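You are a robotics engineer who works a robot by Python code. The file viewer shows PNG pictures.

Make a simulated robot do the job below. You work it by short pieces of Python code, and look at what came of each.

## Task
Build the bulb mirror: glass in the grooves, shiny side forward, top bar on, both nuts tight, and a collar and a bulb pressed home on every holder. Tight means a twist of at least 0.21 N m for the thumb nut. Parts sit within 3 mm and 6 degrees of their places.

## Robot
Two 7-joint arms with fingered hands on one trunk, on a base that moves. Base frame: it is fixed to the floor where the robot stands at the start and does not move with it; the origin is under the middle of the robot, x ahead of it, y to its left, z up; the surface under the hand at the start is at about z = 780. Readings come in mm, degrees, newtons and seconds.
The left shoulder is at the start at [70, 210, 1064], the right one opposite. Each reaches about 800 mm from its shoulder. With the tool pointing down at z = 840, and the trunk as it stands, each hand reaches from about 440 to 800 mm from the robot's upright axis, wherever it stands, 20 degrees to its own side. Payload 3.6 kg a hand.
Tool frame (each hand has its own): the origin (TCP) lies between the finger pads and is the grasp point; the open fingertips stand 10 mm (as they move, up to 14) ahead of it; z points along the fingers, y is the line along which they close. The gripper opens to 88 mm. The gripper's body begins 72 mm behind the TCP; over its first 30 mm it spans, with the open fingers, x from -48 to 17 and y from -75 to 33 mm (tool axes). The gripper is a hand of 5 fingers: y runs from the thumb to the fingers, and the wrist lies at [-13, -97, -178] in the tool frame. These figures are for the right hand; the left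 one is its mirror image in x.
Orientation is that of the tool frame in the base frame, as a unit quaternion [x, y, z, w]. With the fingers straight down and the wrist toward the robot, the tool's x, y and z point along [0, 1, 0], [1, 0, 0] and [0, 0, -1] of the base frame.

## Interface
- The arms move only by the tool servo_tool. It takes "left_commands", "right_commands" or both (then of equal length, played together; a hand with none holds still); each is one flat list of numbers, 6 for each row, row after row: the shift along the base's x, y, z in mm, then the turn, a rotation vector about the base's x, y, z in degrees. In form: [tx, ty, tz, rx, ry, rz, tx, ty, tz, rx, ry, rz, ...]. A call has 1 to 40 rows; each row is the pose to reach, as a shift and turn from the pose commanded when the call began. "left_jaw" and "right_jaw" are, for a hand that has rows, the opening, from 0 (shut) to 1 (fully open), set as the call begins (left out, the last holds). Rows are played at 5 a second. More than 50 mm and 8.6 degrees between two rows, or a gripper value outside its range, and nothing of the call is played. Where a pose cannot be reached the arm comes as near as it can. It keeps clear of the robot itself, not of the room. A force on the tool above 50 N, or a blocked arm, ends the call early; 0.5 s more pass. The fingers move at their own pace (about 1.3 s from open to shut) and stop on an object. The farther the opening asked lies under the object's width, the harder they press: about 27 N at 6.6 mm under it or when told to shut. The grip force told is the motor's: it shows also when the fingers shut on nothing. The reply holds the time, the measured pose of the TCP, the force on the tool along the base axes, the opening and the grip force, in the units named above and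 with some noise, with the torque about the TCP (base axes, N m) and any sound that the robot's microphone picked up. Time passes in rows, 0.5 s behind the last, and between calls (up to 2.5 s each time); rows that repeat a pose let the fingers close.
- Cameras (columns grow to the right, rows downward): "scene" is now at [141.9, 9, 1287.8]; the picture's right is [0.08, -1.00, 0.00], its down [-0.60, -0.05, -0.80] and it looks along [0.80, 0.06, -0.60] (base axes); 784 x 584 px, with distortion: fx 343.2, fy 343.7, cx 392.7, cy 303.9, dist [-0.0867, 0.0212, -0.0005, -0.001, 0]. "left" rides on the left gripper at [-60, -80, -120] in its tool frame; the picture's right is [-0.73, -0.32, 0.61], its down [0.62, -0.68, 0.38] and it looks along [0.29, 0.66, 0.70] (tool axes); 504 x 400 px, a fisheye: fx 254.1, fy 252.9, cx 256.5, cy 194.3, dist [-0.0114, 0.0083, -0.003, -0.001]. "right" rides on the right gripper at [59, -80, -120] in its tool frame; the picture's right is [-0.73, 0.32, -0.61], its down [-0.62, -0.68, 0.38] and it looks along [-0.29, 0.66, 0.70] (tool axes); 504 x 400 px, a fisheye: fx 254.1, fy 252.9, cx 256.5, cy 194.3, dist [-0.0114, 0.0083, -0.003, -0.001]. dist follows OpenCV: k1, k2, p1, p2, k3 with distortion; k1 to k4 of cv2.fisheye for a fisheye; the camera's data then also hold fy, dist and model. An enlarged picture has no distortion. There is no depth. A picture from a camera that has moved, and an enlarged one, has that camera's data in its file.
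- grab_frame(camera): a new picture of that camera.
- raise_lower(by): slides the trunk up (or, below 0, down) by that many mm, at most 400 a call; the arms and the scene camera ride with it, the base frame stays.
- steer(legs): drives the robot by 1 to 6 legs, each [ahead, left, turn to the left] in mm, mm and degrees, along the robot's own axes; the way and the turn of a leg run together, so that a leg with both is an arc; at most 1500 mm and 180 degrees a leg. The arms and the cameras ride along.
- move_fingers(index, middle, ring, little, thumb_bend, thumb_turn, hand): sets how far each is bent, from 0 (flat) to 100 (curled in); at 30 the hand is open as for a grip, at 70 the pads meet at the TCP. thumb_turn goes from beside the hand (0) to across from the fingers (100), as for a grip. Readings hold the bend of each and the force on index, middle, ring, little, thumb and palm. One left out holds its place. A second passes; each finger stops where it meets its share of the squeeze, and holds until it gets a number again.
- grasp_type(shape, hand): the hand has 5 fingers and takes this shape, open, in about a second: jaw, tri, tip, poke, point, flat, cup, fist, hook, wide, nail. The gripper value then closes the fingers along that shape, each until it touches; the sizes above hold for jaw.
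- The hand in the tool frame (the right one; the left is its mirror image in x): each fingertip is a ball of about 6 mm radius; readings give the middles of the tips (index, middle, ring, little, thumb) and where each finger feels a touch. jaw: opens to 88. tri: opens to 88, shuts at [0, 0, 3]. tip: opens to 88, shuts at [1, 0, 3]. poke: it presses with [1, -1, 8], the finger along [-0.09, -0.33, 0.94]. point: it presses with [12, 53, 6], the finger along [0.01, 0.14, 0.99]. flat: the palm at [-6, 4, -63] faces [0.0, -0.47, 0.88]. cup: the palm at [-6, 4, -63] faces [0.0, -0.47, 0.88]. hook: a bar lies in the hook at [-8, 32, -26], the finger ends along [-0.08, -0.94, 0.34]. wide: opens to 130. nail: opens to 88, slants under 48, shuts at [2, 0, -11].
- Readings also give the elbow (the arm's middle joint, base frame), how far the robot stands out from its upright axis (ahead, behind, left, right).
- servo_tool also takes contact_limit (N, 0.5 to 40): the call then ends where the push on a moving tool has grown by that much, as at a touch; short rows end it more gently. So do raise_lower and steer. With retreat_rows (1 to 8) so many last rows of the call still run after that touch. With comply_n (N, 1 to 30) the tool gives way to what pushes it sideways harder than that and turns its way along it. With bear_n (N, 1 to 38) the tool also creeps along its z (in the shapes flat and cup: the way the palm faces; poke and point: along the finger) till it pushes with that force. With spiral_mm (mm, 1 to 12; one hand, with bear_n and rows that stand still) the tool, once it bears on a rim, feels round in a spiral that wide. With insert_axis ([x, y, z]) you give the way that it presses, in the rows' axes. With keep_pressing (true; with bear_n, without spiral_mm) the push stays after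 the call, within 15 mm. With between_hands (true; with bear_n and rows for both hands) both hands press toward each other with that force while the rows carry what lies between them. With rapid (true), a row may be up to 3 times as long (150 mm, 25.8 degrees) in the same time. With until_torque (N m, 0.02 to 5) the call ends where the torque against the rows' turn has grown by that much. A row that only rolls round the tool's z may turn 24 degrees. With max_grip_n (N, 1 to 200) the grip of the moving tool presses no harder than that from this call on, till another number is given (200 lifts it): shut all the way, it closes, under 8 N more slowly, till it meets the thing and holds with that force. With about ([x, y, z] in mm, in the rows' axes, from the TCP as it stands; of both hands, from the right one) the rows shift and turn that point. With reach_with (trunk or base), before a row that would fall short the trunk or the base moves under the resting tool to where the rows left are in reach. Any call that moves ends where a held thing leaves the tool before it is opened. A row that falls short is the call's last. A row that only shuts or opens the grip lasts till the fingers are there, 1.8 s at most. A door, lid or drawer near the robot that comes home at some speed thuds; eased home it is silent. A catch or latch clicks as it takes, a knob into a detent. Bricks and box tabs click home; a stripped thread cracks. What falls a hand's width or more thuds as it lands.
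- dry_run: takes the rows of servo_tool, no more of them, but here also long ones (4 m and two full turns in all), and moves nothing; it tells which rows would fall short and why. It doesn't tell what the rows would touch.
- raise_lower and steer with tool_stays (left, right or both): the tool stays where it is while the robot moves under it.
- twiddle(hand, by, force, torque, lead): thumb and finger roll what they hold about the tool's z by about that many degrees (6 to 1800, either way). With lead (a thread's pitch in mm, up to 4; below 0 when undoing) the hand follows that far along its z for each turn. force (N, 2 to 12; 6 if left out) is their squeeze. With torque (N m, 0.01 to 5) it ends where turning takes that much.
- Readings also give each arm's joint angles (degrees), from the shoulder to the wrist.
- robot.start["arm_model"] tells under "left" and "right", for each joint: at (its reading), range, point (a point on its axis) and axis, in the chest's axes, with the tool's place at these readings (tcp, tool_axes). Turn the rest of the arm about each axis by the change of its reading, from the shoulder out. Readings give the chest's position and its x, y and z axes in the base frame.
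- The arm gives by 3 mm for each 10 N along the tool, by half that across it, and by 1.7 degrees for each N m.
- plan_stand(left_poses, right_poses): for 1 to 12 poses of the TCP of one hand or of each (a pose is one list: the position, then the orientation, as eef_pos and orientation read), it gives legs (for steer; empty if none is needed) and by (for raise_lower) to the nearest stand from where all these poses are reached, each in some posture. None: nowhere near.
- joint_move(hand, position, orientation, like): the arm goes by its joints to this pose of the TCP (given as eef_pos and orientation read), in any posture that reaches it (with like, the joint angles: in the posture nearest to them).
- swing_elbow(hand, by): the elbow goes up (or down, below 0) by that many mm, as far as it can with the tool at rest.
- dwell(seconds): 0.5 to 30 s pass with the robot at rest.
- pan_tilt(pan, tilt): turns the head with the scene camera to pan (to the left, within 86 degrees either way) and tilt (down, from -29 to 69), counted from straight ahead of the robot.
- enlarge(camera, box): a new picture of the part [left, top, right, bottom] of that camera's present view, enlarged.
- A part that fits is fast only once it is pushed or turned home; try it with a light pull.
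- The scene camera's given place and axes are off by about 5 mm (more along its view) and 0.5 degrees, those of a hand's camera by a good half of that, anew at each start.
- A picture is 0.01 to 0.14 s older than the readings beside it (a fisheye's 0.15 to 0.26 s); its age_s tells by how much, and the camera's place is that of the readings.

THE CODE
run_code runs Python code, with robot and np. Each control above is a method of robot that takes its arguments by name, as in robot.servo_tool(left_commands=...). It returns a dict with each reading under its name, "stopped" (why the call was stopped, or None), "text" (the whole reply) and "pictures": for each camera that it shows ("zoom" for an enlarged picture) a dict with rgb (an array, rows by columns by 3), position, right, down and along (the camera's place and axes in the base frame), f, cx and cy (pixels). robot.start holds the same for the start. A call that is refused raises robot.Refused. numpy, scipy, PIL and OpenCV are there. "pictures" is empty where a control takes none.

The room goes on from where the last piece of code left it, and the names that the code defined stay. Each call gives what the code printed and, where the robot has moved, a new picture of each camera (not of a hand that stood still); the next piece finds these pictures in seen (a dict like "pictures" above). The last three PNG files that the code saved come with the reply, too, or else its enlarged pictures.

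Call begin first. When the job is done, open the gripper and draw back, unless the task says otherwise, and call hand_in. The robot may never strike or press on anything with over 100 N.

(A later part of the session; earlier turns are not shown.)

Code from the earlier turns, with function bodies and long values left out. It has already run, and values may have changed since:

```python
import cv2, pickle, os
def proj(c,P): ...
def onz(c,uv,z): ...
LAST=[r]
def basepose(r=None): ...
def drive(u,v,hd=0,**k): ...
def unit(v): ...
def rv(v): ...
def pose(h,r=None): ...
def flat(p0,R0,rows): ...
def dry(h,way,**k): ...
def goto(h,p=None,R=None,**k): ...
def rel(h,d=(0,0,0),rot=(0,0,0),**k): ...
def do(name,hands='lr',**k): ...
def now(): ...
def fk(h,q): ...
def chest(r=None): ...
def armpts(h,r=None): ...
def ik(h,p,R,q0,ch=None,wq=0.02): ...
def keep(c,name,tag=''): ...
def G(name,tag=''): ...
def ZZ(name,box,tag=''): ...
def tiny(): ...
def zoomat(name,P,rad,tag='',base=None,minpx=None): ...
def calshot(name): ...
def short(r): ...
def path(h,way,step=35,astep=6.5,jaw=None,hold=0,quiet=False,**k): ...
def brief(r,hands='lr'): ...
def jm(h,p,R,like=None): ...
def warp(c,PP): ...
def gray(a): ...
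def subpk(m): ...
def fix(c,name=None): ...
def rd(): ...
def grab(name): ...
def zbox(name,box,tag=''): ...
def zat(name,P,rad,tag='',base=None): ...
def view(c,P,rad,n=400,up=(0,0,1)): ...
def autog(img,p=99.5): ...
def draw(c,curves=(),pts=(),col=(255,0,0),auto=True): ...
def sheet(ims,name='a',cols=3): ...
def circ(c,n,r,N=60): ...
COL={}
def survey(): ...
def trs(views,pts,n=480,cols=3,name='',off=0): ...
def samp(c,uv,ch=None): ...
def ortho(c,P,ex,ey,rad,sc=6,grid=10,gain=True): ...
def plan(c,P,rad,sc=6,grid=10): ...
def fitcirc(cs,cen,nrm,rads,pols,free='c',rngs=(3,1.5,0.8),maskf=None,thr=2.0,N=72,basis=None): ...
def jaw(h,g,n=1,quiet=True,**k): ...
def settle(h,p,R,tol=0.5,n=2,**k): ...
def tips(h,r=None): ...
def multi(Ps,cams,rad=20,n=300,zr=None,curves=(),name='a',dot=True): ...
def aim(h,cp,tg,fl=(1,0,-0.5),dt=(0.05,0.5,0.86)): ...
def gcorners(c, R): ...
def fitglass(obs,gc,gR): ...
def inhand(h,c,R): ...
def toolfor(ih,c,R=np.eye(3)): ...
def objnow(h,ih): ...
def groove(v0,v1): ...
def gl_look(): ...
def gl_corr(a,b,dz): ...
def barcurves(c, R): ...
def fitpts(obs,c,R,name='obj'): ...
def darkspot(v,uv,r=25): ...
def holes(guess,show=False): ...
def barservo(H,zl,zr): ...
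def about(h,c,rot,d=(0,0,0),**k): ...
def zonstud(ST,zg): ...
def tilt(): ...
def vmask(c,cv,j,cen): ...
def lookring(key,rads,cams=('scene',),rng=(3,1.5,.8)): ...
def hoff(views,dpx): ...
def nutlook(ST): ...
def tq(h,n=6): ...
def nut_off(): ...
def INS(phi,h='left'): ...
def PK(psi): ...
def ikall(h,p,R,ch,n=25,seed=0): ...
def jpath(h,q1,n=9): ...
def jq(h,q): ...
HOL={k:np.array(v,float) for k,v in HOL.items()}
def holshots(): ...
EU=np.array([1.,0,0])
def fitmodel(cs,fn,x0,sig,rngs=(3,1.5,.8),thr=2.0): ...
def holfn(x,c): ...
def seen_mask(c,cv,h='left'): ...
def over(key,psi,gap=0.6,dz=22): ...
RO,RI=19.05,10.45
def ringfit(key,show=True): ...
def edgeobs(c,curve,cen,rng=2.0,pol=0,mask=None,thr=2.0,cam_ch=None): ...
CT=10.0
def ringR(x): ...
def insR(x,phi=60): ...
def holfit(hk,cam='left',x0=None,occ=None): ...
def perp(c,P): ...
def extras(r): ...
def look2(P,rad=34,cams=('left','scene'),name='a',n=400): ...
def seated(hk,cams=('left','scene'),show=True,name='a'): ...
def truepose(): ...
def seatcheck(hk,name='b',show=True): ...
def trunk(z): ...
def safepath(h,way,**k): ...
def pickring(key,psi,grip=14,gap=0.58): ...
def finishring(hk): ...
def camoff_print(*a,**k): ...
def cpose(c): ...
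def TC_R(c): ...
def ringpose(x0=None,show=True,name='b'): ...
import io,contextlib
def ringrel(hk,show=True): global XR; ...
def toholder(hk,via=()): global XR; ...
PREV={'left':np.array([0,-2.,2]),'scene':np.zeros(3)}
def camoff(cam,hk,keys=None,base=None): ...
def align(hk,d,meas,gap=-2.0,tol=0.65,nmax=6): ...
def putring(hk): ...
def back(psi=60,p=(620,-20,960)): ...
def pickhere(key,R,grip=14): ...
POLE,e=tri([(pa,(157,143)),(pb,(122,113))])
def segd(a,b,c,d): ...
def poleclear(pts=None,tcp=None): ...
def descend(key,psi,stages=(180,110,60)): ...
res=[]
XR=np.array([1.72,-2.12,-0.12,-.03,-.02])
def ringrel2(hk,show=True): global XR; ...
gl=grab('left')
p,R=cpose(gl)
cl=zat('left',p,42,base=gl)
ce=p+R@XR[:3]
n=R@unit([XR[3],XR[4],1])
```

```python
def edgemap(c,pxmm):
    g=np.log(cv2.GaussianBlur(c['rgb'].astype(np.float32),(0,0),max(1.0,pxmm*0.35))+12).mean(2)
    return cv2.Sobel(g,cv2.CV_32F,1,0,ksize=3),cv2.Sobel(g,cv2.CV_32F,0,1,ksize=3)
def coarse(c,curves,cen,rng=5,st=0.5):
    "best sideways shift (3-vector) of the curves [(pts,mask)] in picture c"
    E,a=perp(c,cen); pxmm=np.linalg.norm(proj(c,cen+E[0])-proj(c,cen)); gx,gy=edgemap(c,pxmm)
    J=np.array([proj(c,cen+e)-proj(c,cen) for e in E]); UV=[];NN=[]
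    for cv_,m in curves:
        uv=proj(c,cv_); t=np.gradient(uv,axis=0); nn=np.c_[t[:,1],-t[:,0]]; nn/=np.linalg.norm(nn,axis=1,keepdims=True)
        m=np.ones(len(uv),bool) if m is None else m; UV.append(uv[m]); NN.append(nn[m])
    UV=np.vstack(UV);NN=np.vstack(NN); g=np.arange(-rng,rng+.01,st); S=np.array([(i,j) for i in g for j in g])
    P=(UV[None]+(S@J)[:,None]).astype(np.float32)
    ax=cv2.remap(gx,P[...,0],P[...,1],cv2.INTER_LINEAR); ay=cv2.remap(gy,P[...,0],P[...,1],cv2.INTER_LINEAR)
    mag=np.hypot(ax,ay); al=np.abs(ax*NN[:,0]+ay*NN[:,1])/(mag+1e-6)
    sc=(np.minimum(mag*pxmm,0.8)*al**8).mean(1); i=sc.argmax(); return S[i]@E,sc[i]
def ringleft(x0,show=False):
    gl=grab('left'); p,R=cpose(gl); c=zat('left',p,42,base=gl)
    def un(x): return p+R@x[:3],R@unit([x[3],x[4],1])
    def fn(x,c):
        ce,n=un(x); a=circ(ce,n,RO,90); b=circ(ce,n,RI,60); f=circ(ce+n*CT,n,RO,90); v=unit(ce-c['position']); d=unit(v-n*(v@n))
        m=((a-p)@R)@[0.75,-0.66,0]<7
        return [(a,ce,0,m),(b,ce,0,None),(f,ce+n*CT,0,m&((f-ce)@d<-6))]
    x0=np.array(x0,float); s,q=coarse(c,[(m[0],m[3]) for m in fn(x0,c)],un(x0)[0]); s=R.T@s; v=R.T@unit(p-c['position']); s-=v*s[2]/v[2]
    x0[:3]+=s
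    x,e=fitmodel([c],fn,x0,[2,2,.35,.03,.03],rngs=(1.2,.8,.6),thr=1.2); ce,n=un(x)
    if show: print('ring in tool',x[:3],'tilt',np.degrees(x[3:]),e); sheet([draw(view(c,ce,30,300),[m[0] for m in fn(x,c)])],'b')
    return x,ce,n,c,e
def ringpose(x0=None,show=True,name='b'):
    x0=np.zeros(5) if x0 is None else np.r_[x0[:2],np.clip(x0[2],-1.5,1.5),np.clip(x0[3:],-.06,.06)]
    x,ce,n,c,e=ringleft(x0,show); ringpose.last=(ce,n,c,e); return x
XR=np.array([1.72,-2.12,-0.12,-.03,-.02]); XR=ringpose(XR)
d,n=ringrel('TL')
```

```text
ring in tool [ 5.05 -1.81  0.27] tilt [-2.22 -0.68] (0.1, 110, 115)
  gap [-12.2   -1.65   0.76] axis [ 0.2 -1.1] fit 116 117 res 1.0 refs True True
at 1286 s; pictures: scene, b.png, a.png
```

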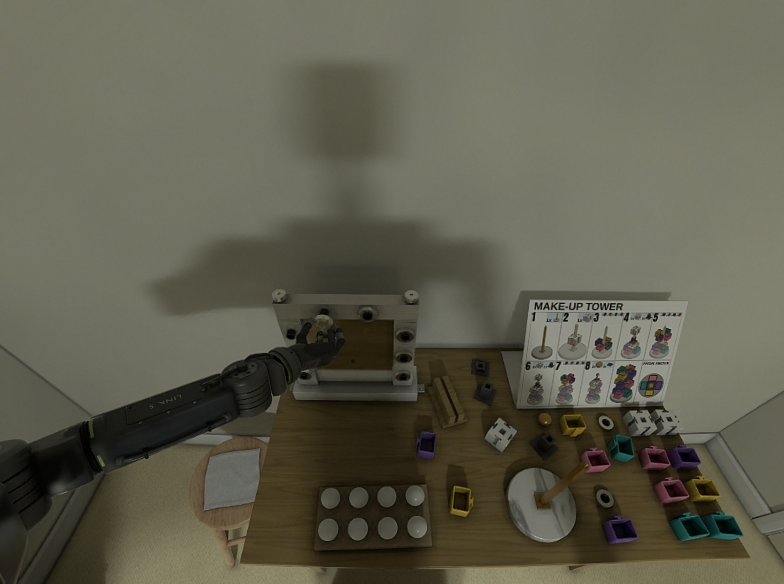

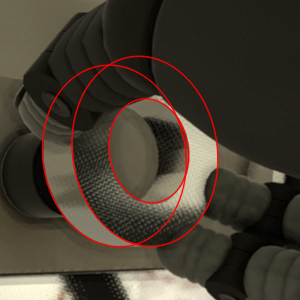

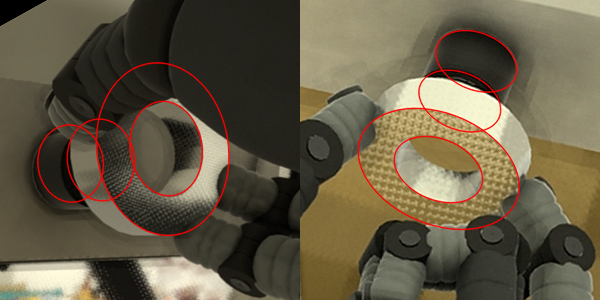

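```python
x=putring('TL')
```

```text
gap [-12.02  -1.77   0.72] axis [ 0.1 -1.2] fit 112 119 res 0.9 refs True True
  gap [-3.68 -1.51 -0.73] axis [0.4 0.3] fit 116 123 res 0.9 refs True True
  gap [-1.6  -0.3   0.99] axis [0.3 0.3] fit 120 115 res 0.5 refs True True
  gap [-1.63 -0.32  1.02] axis [0.3 0.2] fit 121 116 res 0.4 refs True True
  gap [-1.92  1.15  0.73] axis [0.4 0.3] fit 116 116 res 1.2 refs True True
  gap [-3.03  0.51 -0.68] axis [0.3 0.2] fit 119 121 res 0.6 refs True True
  gap [-2.1   0.4  -0.35] axis [0.5 0.3] fit 118 119 res 0.8 refs True True
pressed True [ 4.56 -0.34 -6.01] [-1.49  0.9   0.1 ]
TL holder stands out 3.78 tilt [-0.46  2.01] shift [ 0.02 -0.21  0.05] (0.09, 138, 145)
at 1310 s; pictures: scene, left, a.png, b.png
```

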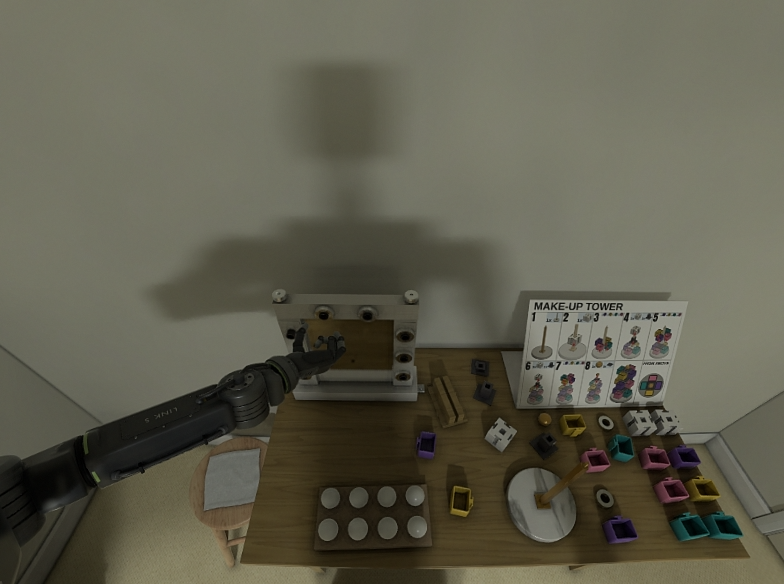

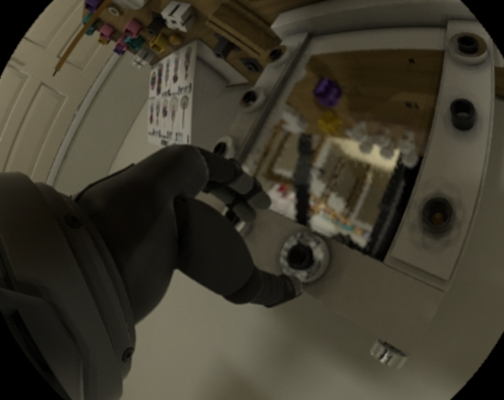

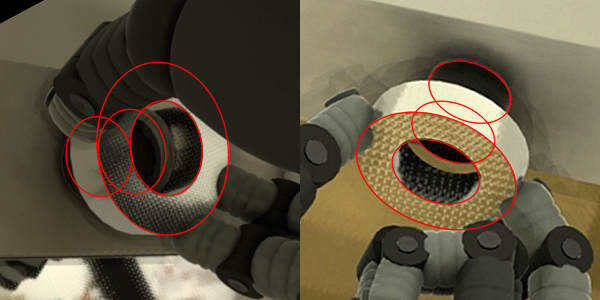

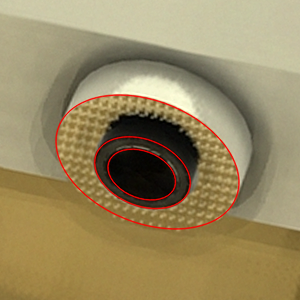

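```python
back(60,(655,205,1140))
pts,tcp=armpts('left'); print(np.round(pts),tcp,LAST[0]['left_joint angles'])
assert pts[:,2].min()>1150 and tcp[2]>1120
r=drive(190,-770); r=robot.pan_tilt(pan=0,tilt=52); LAST[0]=r; brief(r,'l'); print(COL['c5'],COL['c7'],poleclear(),POLE)
```

```text
[[ 270.  180. 1399.]
 [ 269.  248. 1399.]
 [ 304.  328. 1371.]
 [ 412.  504. 1303.]
 [ 492.  448. 1302.]
 [ 615.  294. 1320.]
 [ 632.  265. 1276.]] [ 653.31  203.55 1142.09] [51.1, 60.5, -58.8, 118.1, 78.3, -58.4, -10.1]
base [ 186.2  -771.47    0.1 ] None
t=1320.1 stop=None
 l T=[ 640.7 -605.9 1141. ] z=[0.002 0.000 -1.000] y=[0.495 -0.869 0.001] F=[0.4 0.5 0.6] M=[ 0.01 -0.01  0.01] gap=49.2 grip=0.2 ff=[0.0, 0.0, 0.0, 0.0, 0.1, 0.1] q=[51, 61, -59, 118, 78, -58, -10]
[ 543.32 -450.79  791.09] [ 725.92 -528.57  791.47] [231, 227, 275] [ 537.67 -297.19 1041.22]
at 1320 s; pictures: scene, right, left
```

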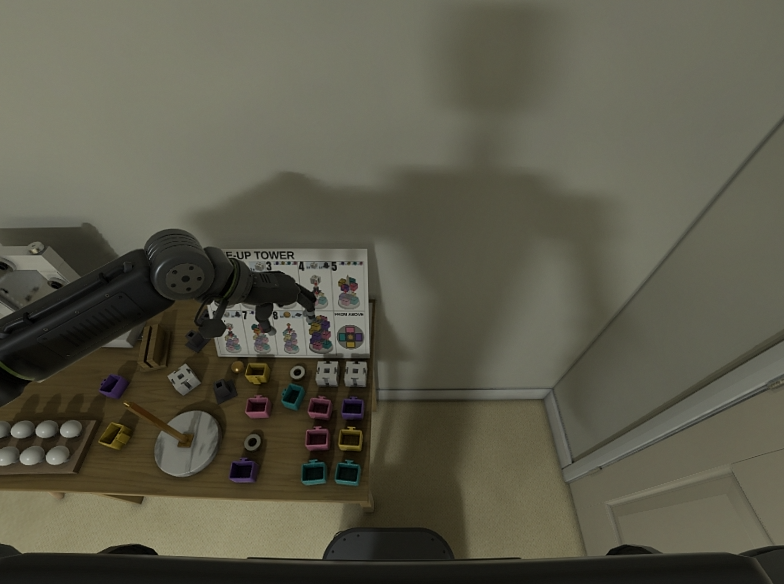

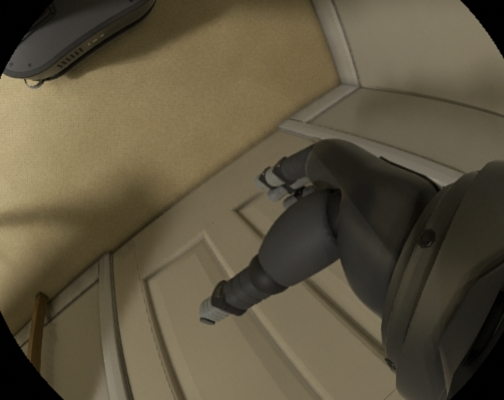

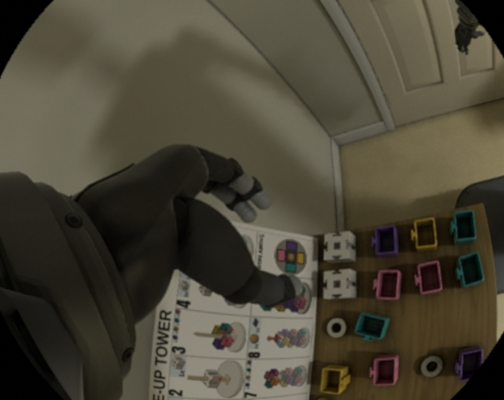

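```python
safepath('left',[((590,-520,1100),PK(45))],step=18,quiet=True); print(poleclear(),LAST[0]['left_joint angles'])
q=np.array(LAST[0]['left_joint angles'],float)
for P in [(570,-490,1050),(555,-470,1000),(543,-451,970),(543,-451,900),(543,-451,850),(543,-451,795)]:
    q,e,pts=ik('left',P,PK(45),q); print(P,round(e,1),np.round(q),poleclear(pts,np.array(P,float)))
print(dry('left',[((555,-470,1000),None),((543,-451,970),None),((543,-451,792),None)],step=45,astep=8)[:400])
```

```text
[320, 218, 173] [37.3, 81.1, -59.3, 126.9, 70.0, -40.2, 1.2]
(570, -490, 1050) 0.0 [ 31.  84. -64. 122.  71. -29.  -6.] [333, 161, 121]
(555, -470, 1000) 0.0 [ 27.  83. -68. 116.  72. -21. -13.] [326, 112, 83]
(543, -451, 970) 0.0 [ 24.  82. -71. 111.  79. -15. -23.] [323, 82, 57]
(543, -451, 900) 0.0 [ 21.  72. -72.  98.  88. -11. -38.] [275, 41, 39]
(543, -451, 850) 0.0 [ 12.  64. -64.  87. 102. -13. -58.] [246, 34, 34]
(543, -451, 795) 0.0 [  6.  52. -52.  72. 111. -18. -78.] [224, 34, 34]
every row is in reach
left fingertips at the last pose, as now bent (base frame): [[680.0, -283.0, 788.0], [685.0, -270.0, 788.0], [659.0, -241.0, 838.0], [663.0, -233.0, 843.0], [627.0, -248.0, 788.0]]
at 1322 s; pictures: scene, left
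```

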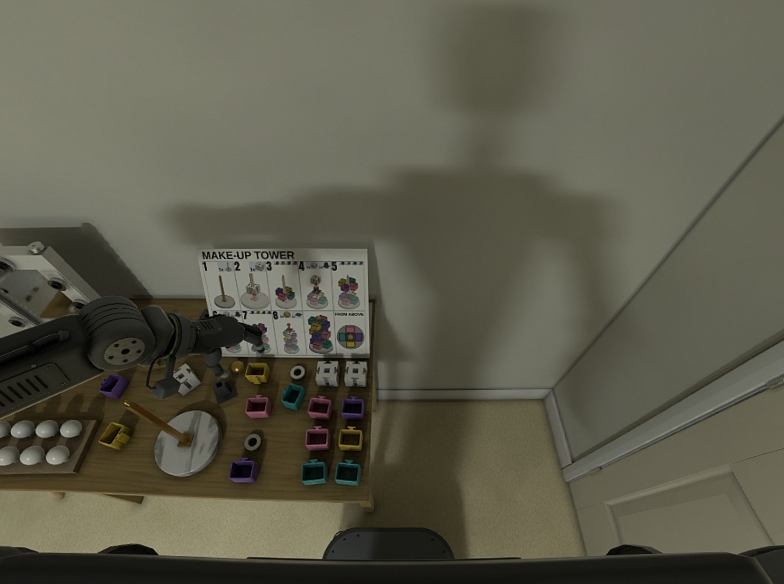

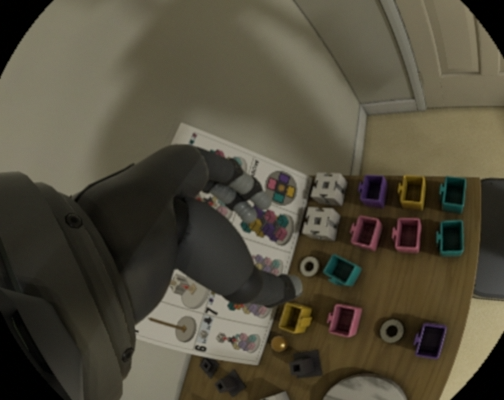

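```python
jaw('left',0.58,1)
R=PK(45)
for P in [(555,-470,1010),(543,-451,960),(543,-451,900),(543,-451,860)]:
    safepath('left',[(P,R)],step=8,quiet=True,contact_limit=5); print(P,poleclear(),LAST[0]['left_joint angles'])
    assert min(poleclear())>22
cen,e=ringfit('c5')
```

```text
(555, -470, 1010) [334, 120, 85] [26.6, 84.3, -66.7, 117.3, 73.1, -21.9, -13.3]
(543, -451, 960) [316, 79, 59] [22.9, 80.8, -69.9, 110.2, 77.8, -15.2, -22.4]
(543, -451, 900) [276, 43, 41] [21.0, 72.5, -72.7, 98.7, 85.1, -10.6, -34.2]
(543, -451, 860) [252, 37, 37] [18.6, 66.8, -72.6, 90.4, 100.7, -8.9, -52.7]
c5 seen [ 543.86 -450.57  792.31] vs [ 543.32 -450.79  791.09] (0.03, 122, 122)
at 1336 s; pictures: scene, left, a.png
```

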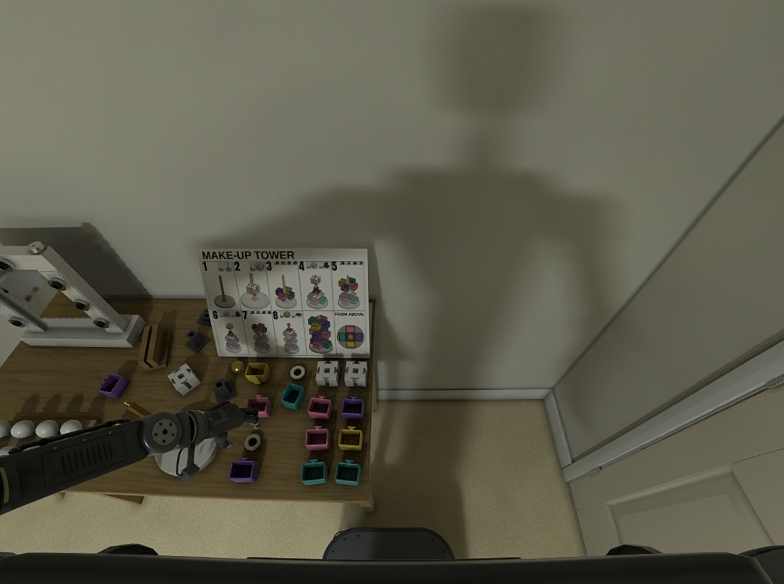

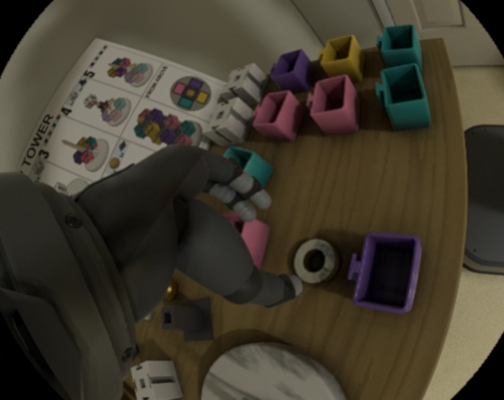

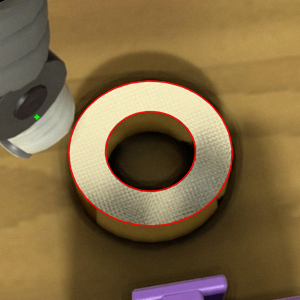

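```python
r=path('left',[(COL['c5']+[0,0,22],R)],step=4,contact_limit=3,hold=2,quiet=True)
print(poleclear(),LAST[0]['left_joint angles']); assert not r['stopped']
XR=pickhere('c5',R)
```

```text
[228, 34, 34] [9.6, 56.6, -59.5, 77.5, 112.0, -14.9, -73.2]
c5 seen [ 544.51 -449.89  792.14] vs [ 543.32 -450.79  791.09] (0.06, 117, 118)
c5 seen [ 544.25 -448.99  790.18] vs [ 543.32 -450.79  791.09] (0.06, 117, 121)
c5 seen [ 544.67 -450.48  790.57] vs [ 543.32 -450.79  791.09] (0.09, 115, 121)
left to centre [ 0.82  0.44 -0.  ]
touch [ 543.8  -450.03  790.4 ] [-0.19  0.38  0.9 ] [None, [11.1, 30.8, 10.2], None, None, None]
t=1352.3 stop=None
 l T=[ 544.  -449.2  820.3] z=[-0.000 0.002 -1.000] y=[0.711 -0.704 -0.002] F=[ 0.1  0.4 -0.1] M=[-0.02 -0.03 -0.01] gap=29.3 grip=14.1 ff=[6.9, 6.9, 0.0, 0.1, 13.9, 0.0] q=[9, 58, -60, 80, 110, -14, -70]
 {'left_mean force': [-0.02, 0.24, -0.23], 'left_touch': [[-6.0, 16.6, 3.2], [7.3, 17.8, 3.4], None, None, [0.9, -19.0, 3.0]], 'right_mean force': [0.02, 0.0, 0.43]}
ring in tool [ 0.17 -1.3   1.34] tilt [-0.13 -0.05] (0.07, 127, 133)
at 1352 s; pictures: scene, left, a.png, b.png
```

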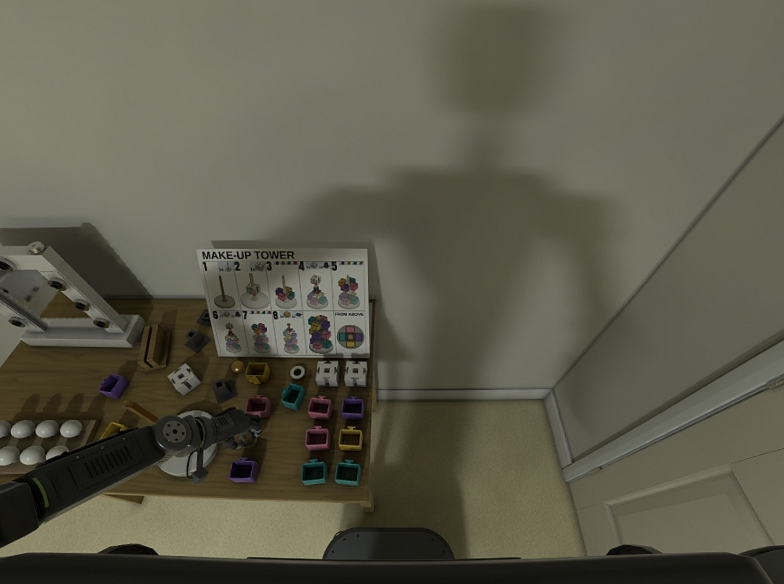

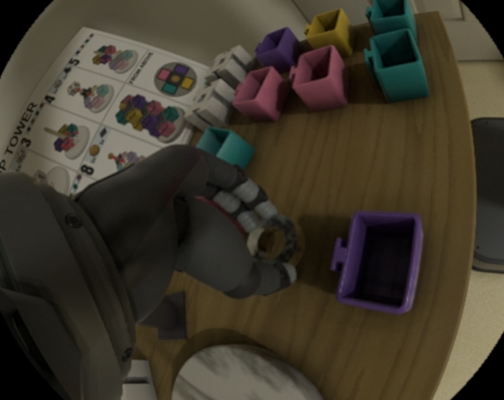

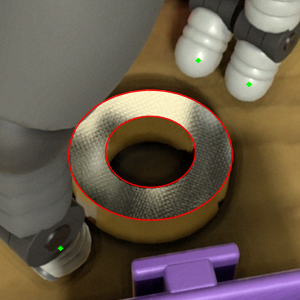

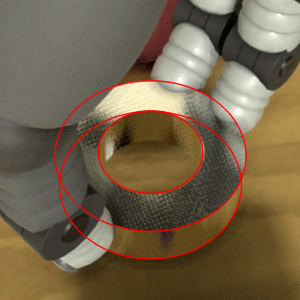

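```python
for P in [(544,-455,880),(548,-470,950),(560,-490,1010),(595,-530,1100)]:
    safepath('left',[(P,R)],step=12,quiet=True); print(P,poleclear()); assert min(poleclear())>22
safepath('left',[((645,-620,1140),PK(60))],step=18,quiet=True)
pts,tcp=armpts('left'); assert pts[:,2].min()>1150 and tcp[2]>1120
r=drive(200,140); r=robot.pan_tilt(pan=0,tilt=47); LAST[0]=r
XR=ringpose(XR)
safepath('left',[((680,258,1070),PK(60))],step=18,quiet=True)
toholder('L0',via=[((682,258,1070),None)])
d,n=ringrel('L0')
```

```text
(544, -455, 880) [262, 42, 42]
(548, -470, 950) [300, 80, 69]
(560, -490, 1010) [319, 131, 106]
(595, -530, 1100) [305, 222, 185]
base [212.85 102.65  -1.2 ] None
ring in tool [ 0.35 -1.22  1.23] tilt [-0.35 -0.63] (0.08, 112, 133)
t=1374.9 stop=None
 l T=[ 779.4  255.7 1039.1] z=[1.000 -0.011 0.000] y=[-0.010 -0.865 -0.501] F=[0.5 0.  0.5] M=[0.04 0.02 0.01] gap=28.8 grip=14.4 ff=[6.5, 7.7, 0.1, 0.0, 13.6, 0.0] q=[24, 47, -58, 98, -32, -12, -33]
 {'left_mean force': [0.55, -0.07, -0.39], 'left_touch': [[-6.0, 17.8, 2.6], [6.1, 17.5, 2.5], None, None, [0.2, -19.3, 3.1]], 'right_mean force': [-0.1, 0.12, 0.13]}
  gap [-16.65  -0.2    0.17] axis [ 0.9 -0.6] fit 122 130 res 0.7 refs True True
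at 1375 s; pictures: scene, right, left, b.png, a.png
```

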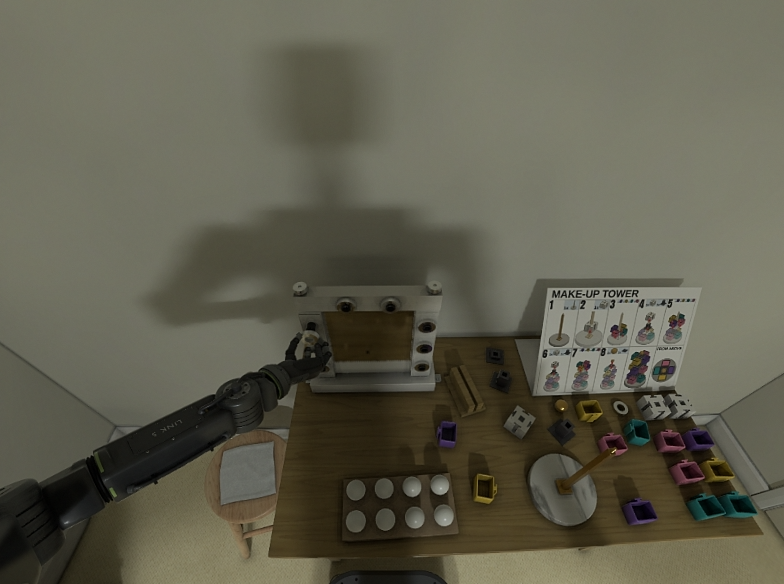

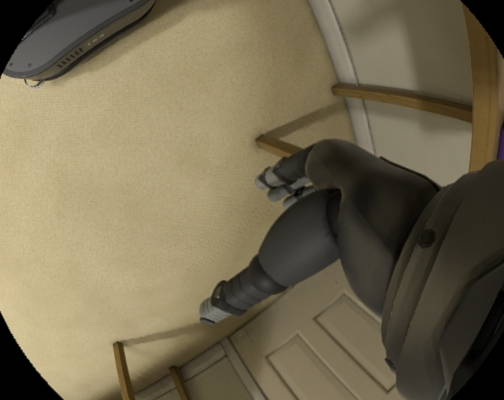

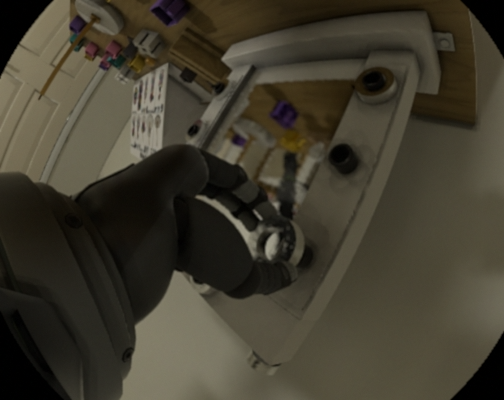

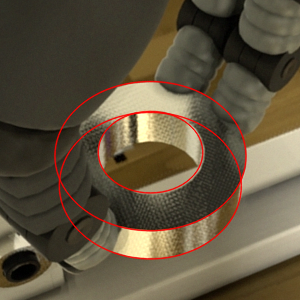

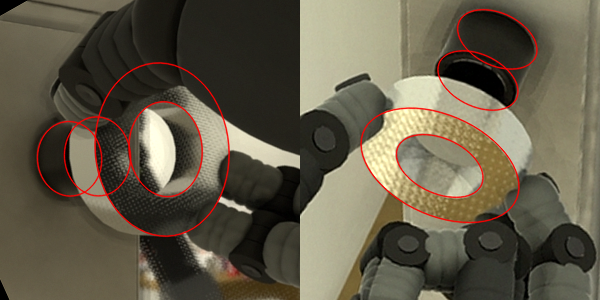

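```python
x=putring('L0')
```

```text
gap [-16.84   0.04   0.22] axis [ 1.  -0.6] fit 119 128 res 0.8 refs True True
  gap [-2.88  0.13  0.81] axis [-0.6  1.8] fit 121 120 res 0.5 refs True True
  gap [-2.91  0.18  0.77] axis [-0.8  1.7] fit 119 122 res 0.5 refs True True
  gap [-2.15 -0.12  0.24] axis [-0.7  1.8] fit 122 122 res 0.7 refs True True
pressed True [ 1.56 -1.6  -2.08] [-2.56  0.2   0.8 ]
L0 holder stands out 3.85 tilt [-0.25  0.57] shift [ 0.04 -0.25 -0.07] (0.05, 158, 158)
at 1394 s; pictures: scene, left, a.png, b.png
```

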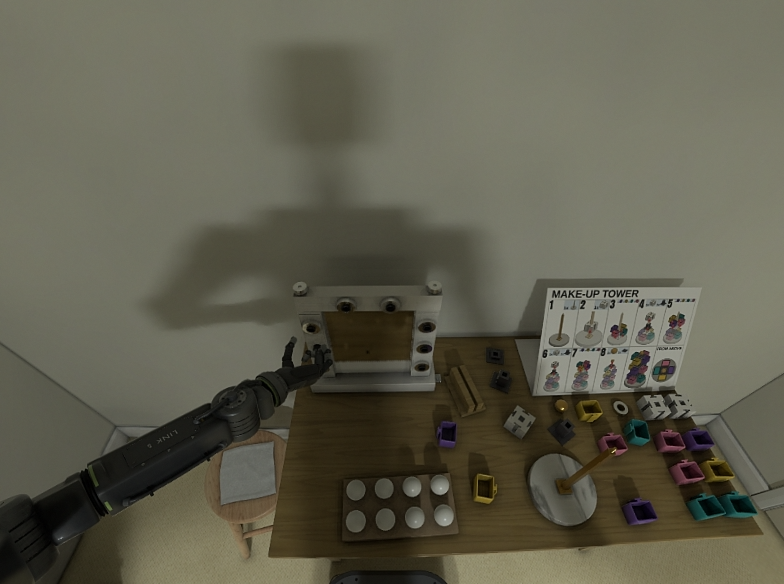

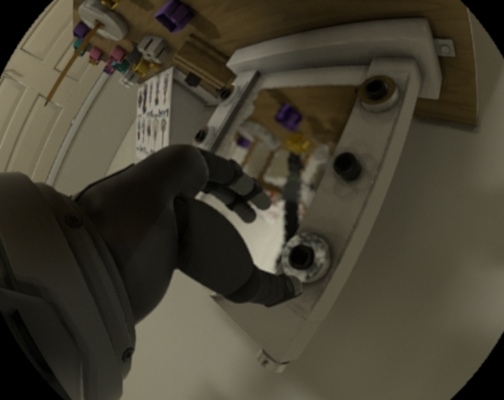

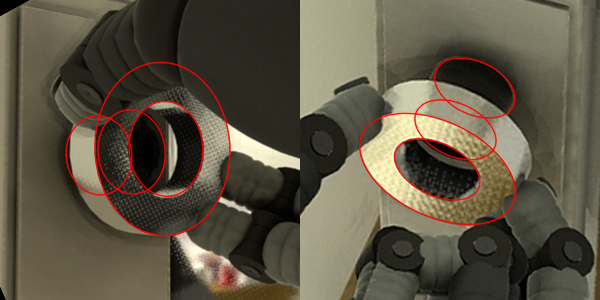

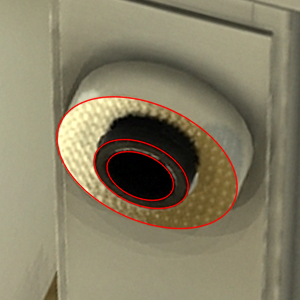

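```python
back(60,(660,265,1140))
pts,tcp=armpts('left'); assert pts[:,2].min()>1150 and tcp[2]>1120
r=drive(190,-790); r=robot.pan_tilt(pan=0,tilt=52); LAST[0]=r
if abs(basepose()[0]-190)>15 or abs(basepose()[1]+790)>20 or abs(basepose()[2])>1.5: drive(190,-790)
safepath('left',[((690,-560,1140),PK(45))],step=18,quiet=True); print(poleclear(),LAST[0]['left_joint angles'])
c,Rc=chest()
for cz in (1400,1340,1300):
    q=np.array(LAST[0]['left_joint angles'],float); print('chest',cz)
    for P in [(700,-545,1040),(726,-528,970),(726,-528,900),(726,-528,850),(726,-528,792)]:
        q,e,pts=ik('left',P,PK(45),q,ch=(np.r_[c[:2],cz],Rc)); print(P,round(e,1),np.round(q),poleclear(pts,np.array(P,float)))
g=grab('scene'); sheet([view(zat('scene',COL['c7'],130),COL['c7'],110,600)],'a')
```

```text
base [ 203.01 -797.5     1.3 ] None
[233, 223, 254] [44.6, 62.5, -49.1, 111.4, 75.9, -59.2, -6.8]
chest 1400
(700, -545, 1040) 0.0 [ 37.  58. -53.  99.  73. -47. -17.] [209, 167, 199]
(726, -528, 970) 0.0 [ 35.  50. -54.  82.  78. -43. -32.] [181, 125, 167]
(726, -528, 900) 0.0 [ 32.  42. -54.  67.  83. -38. -45.] [165, 99, 143]
(726, -528, 850) 0.0 [ 31.  34. -51.  52.  89. -36. -60.] [163, 96, 140]
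(726, -528, 792) 1.1 [ 38.  16. -39.  12. 101. -39. -97.] [202, 127, 140]
chest 1340
(700, -545, 1040) 0.0 [ 41.  61. -51. 105.  76. -54. -13.] [177, 147, 199]
(726, -528, 970) 0.0 [ 38.  54. -52.  90.  78. -48. -25.] [151, 106, 167]
(726, -528, 900) 0.0 [ 34.  49. -54.  80.  79. -42. -34.] [135, 79, 143]
(726, -528, 850) 0.0 [ 32.  43. -54.  70.  82. -38. -43.] [128, 72, 140]
(726, -528, 792) 0.0 [ 31.  34. -51.  53.  88. -36. -59.] [131, 83, 140]
chest 1300
(700, -545, 1040) 0.0 [ 45.  62. -49. 108.  78. -59. -11.] [155, 131, 199]
(726, -528, 970) 0.0 [ 41.  57. -51.  95.  78. -53. -22.] [131, 92, 167]
(726, -528, 900) 0.0 [ 36.  52. -53.  86.  78. -45. -28.] [118, 66, 144]
(726, -528, 850) 0.0 [ 34.  48. -54.  78.  79. -41. -35.] [111, 58, 140]
(726, -528, 792) 0.0 [ 32.  40. -53.  65.  83. -37. -47.] [111, 67, 140]
at 1406 s; pictures: scene, right, left, a.png
```

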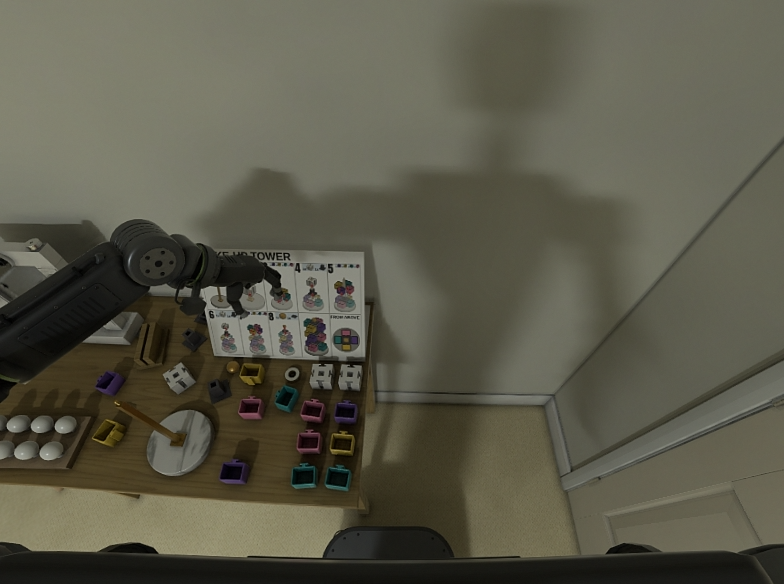

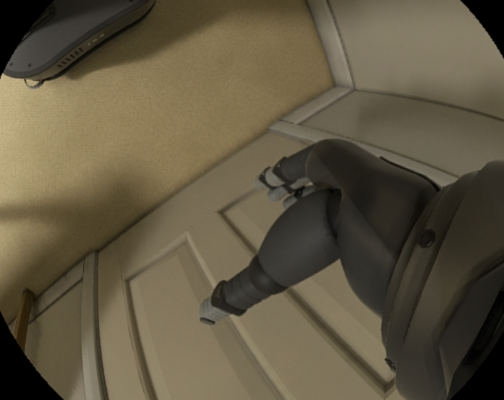

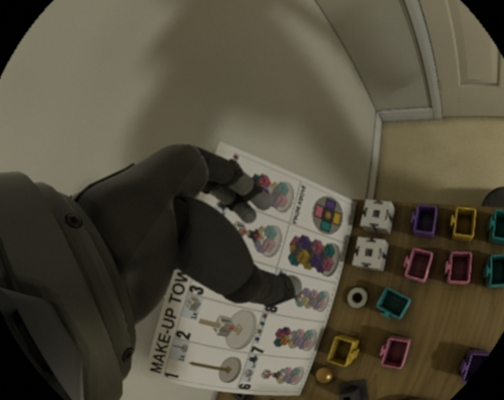

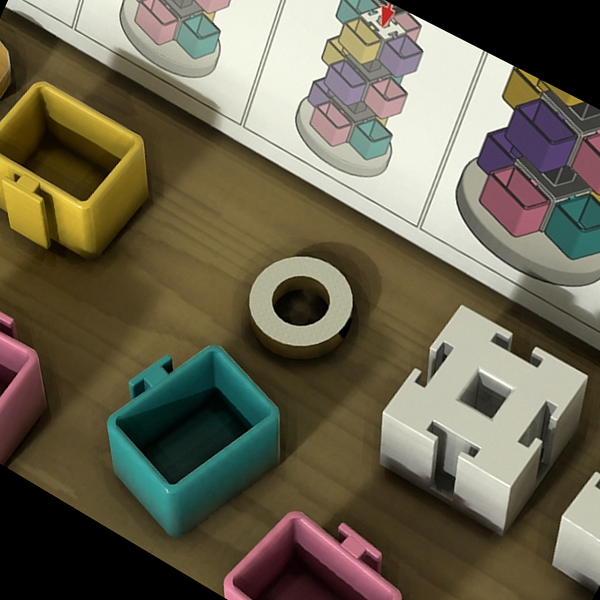

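```python
c=zat('scene',COL['c7'],130); v=view(c,COL['c7'],110,600)
print('teal top',np.round(onz(v,[(215,347),(279,408),(172,492),(108,424),(130,378),(168,355)],825)))
print('white top',np.round(onz(v,[(463,306),(587,370),(510,482),(381,411)],825)))
print('yellow top',np.round(onz(v,[(37,84),(146,140),(88,208)],825)))
print('card foot',np.round(onz(v,[(190,110),(420,250),(598,355)],781)))
p,R_=pose('left'); tl=(tips('left')-p)@R_; print(np.round(tl))
for psi in (45,55,65):
    print(psi,np.round(tl@PK(psi).T+COL['c7']).tolist(), np.round(PK(psi)@[0,-57,-40]+COL['c7']), np.round(PK(psi)@[-5,52,-35]+COL['c7']))
```

```text
teal top [[ 678. -526.  825.]
 [ 670. -558.  825.]
 [ 624. -546.  825.]
 [ 632. -513.  825.]
 [ 651. -509.  825.]
 [ 666. -514.  825.]]
white top [[ 740. -588.  825.]
 [ 743. -637.  825.]
 [ 691. -638.  825.]
 [ 689. -587.  825.]]
yellow top [[ 731. -407.  825.]
 [ 734. -455.  825.]
 [ 698. -455.  825.]]
card foot [[ 777. -442.  781.]
 [ 774. -550.  781.]
 [ 774. -628.  781.]]
[[ -7.  32.   4.]
 [  8.  30.   4.]
 [ 21.  -5. -46.]
 [ 31.  -7. -52.]
 [ -1. -32.   3.]]
45 [[743.0, -556.0, 787.0], [753.0, -544.0, 788.0], [737.0, -510.0, 838.0], [743.0, -502.0, 843.0], [703.0, -506.0, 788.0]] [ 686. -488.  831.] [ 759. -569.  826.]
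55 [[738.0, -559.0, 787.0], [750.0, -549.0, 788.0], [740.0, -512.0, 838.0], [747.0, -505.0, 843.0], [707.0, -503.0, 788.0]] [ 693. -482.  831.] [ 752. -574.  826.]
65 [[733.0, -560.0, 787.0], [746.0, -553.0, 788.0], [743.0, -515.0, 838.0], [751.0, -509.0, 843.0], [712.0, -500.0, 788.0]] [ 702. -477.  831.] [ 743. -578.  826.]
at 1406 s; pictures: 2424_zoom.png
```

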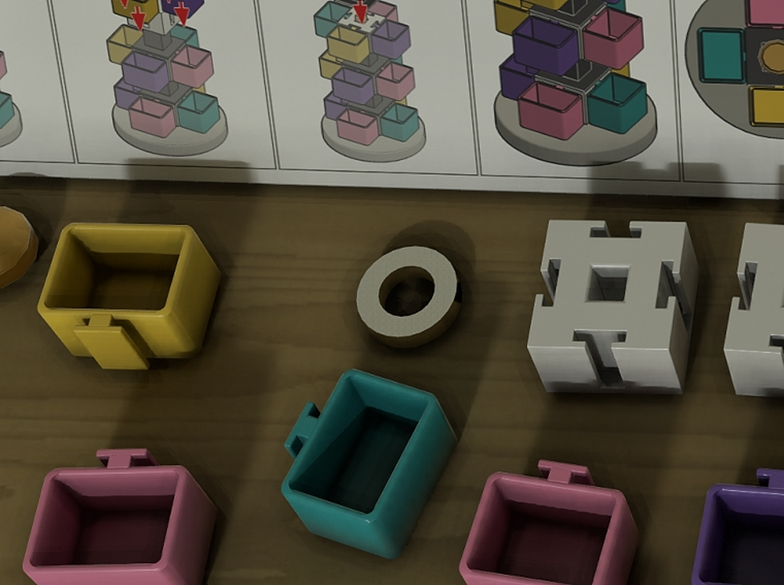

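```python
trunk(1335); print(chest()[0],pose('left')[0],poleclear())
jaw('left',0.56,1); R=PK(45)
for P in [(710,-535,1020),(724,-528,960),(726,-528,900),(726,-528.5,860)]:
    safepath('left',[(P,R)],step=8,quiet=True,contact_limit=5); print(P,poleclear(),LAST[0]['left_joint angles'])
    assert min(poleclear())>22
cen,e=ringfit('c7'); print(cpose(grab('left'))[0],pose('left')[0])
```

```text
[ 203.94 -798.53 1334.8 ] [ 690.68 -559.78 1077.1 ] [183, 167, 224]
(710, -535, 1020) [169, 133, 187] [40.5, 59.9, -50.4, 100.9, 77.2, -53.1, -17.1]
(724, -528, 960) [149, 101, 161] [37.2, 54.7, -52.0, 91.2, 76.9, -47.9, -24.7]
(726, -528, 900) [134, 78, 144] [34.4, 48.7, -53.0, 80.5, 78.0, -42.8, -33.1]
(726, -528.5, 860) [129, 72, 140] [32.1, 44.7, -53.1, 73.6, 79.6, -39.1, -39.6]
c7 seen [ 726.61 -527.08  791.06] vs [ 725.92 -528.57  791.47] (0.03, 122, 122)
[ 726.19 -528.93  859.66] [ 725.31 -529.35  859.1 ]
at 1420 s; pictures: scene, right, left, a.png
```

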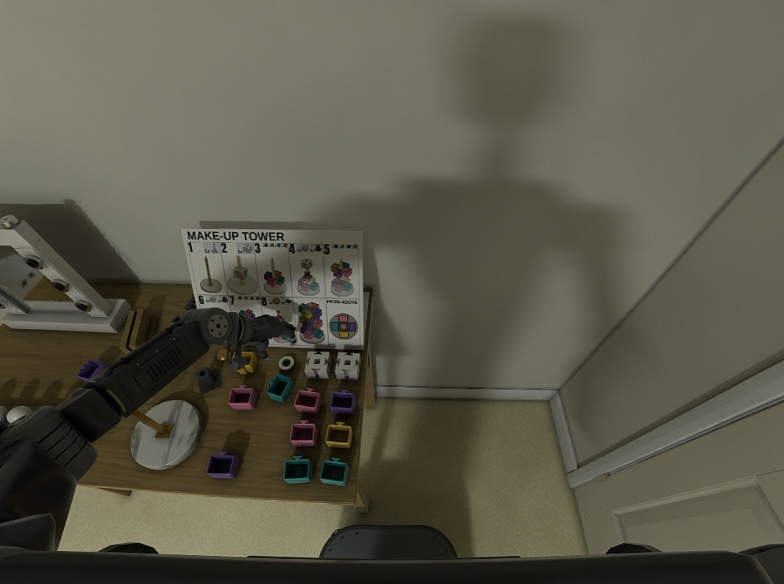

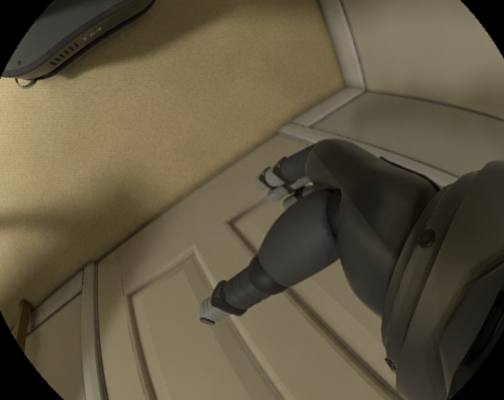

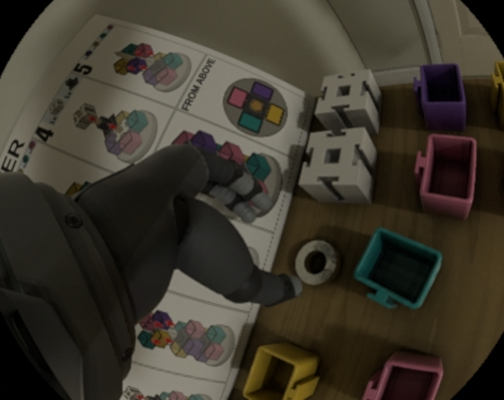

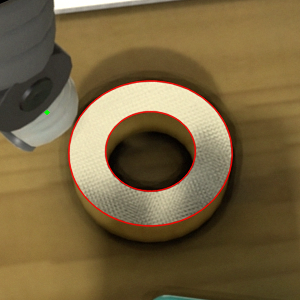

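```python
r=path('left',[(COL['c7']+[0,1,22],R)],step=4,contact_limit=3,hold=2,quiet=True)
print(poleclear(),LAST[0]['left_joint angles']); assert not r['stopped']
XR=pickhere('c7',R)
```

```text
[126, 72, 138] [31.9, 39.3, -54.0, 62.0, 86.0, -36.5, -50.8]
c7 seen [ 727.3  -527.7   790.05] vs [ 725.92 -528.57  791.47] (0.05, 122, 122)
c7 seen [ 727.2  -526.71  791.7 ] vs [ 725.92 -528.57  791.47] (0.07, 114, 118)
c7 seen [ 726.45 -528.16  790.88] vs [ 725.92 -528.57  791.47] (0.07, 119, 122)
left to centre [ 0.43  0.11 -0.  ]
touch [ 726.25 -528.71  790.7 ] [0.25 0.13 1.7 ] [[-10.3, 32.9, 8.8], [10.2, 29.5, 9.3], None, None, None]
t=1436.2 stop=None
 l T=[ 726.7 -527.5  819.2] z=[0.002 0.000 -1.000] y=[0.706 -0.708 0.001] F=[-0.3 -0.7 -0.1] M=[ 0.03  0.01 -0.02] gap=29.1 grip=13.9 ff=[7.5, 6.0, 0.0, 0.1, 13.4, 0.1] q=[32, 40, -53, 63, 85, -37, -49]
 {'left_mean force': [0.14, 0.18, 0.31], 'left_touch': [[-6.3, 17.8, 3.0], [7.4, 15.7, 2.9], None, None, [-1.4, -19.1, 2.5]], 'right_mean force': [0.06, 0.08, 0.08]}
ring in tool [-1.75 -1.02  0.75] tilt [-0.84 -0.14] (0.07, 133, 139)
at 1436 s; pictures: scene, left, a.png, b.png
```

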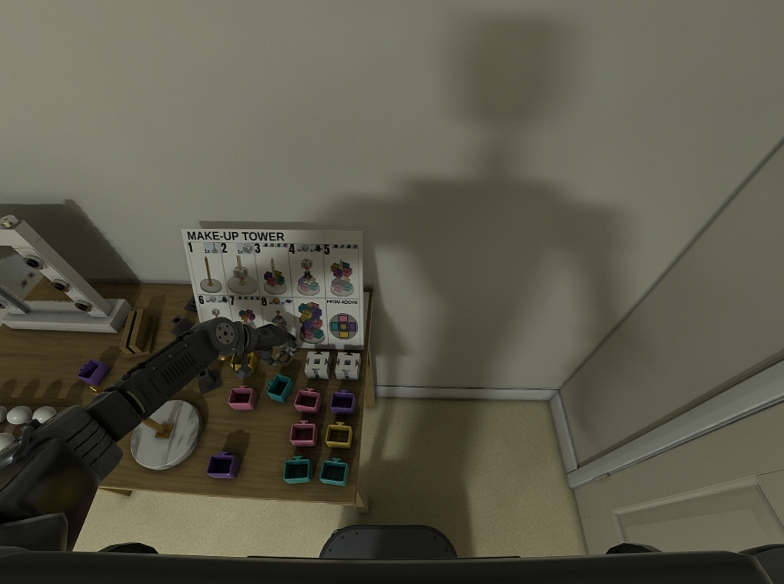

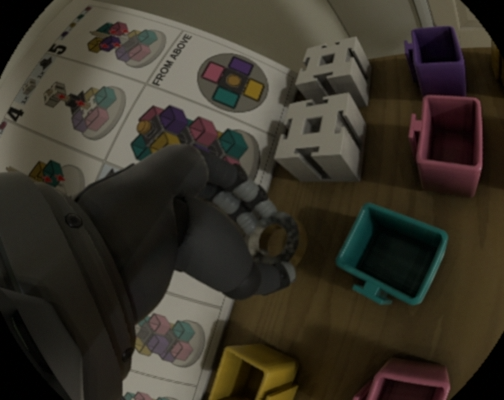

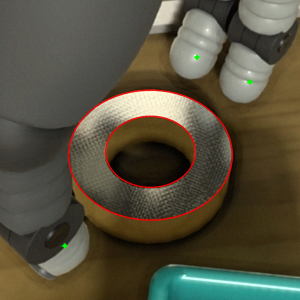

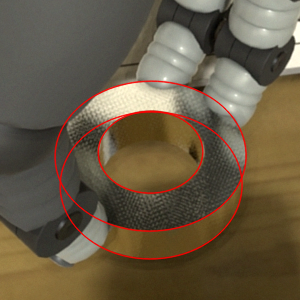

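```python
for P in [(724,-528,900),(715,-535,980),(690,-560,1070)]:
    safepath('left',[(P,R)],step=12,quiet=True); print(P,poleclear()); assert min(poleclear())>22
trunk(1400)
safepath('left',[((660,-640,1140),PK(60))],step=18,quiet=True)
pts,tcp=armpts('left'); assert pts[:,2].min()>1150 and tcp[2]>1120
r=drive(180,130); r=drive(200,130); r=robot.pan_tilt(pan=0,tilt=47); LAST[0]=r
trunk(1320)
XR=ringpose(XR)
safepath('left',[((680,258,1000),PK(60))],step=18,quiet=True)
toholder('L1',via=[((682,258,1000),None)])
d,n=ringrel('L1')
```

```text
(724, -528, 900) [135, 79, 143]
(715, -535, 980) [156, 112, 170]
(690, -560, 1070) [178, 163, 224]
base [166.13 121.31   1.  ] None
base [203.18 132.57   0.3 ] None
ring in tool [-2.13 -0.95  0.66] tilt [-1.37 -1.25] (0.11, 113, 138)
t=1462.8 stop=None
 l T=[780.9 257.1 958.4] z=[1.000 -0.030 0.009] y=[-0.022 -0.868 -0.496] F=[0.1 0.1 0.5] M=[0.02 0.   0.01] gap=27.6 grip=13.6 ff=[7.5, 6.1, 0.1, 0.1, 12.6, 0.0] q=[27, 41, -60, 94, -28, -11, -39]
 {'left_mean force': [0.36, -0.04, -0.19], 'left_touch': [[-5.7, 17.8, 4.3], [6.5, 16.6, 2.8], None, None, [-1.2, -17.5, 1.8]], 'right_mean force': [-0.23, 0.12, 0.03]}
  gap [-15.68   1.82  -2.49] axis [0.1 2.1] fit 115 104 res 0.8 refs True True
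at 1463 s; pictures: scene, right, left, b.png, a.png
```

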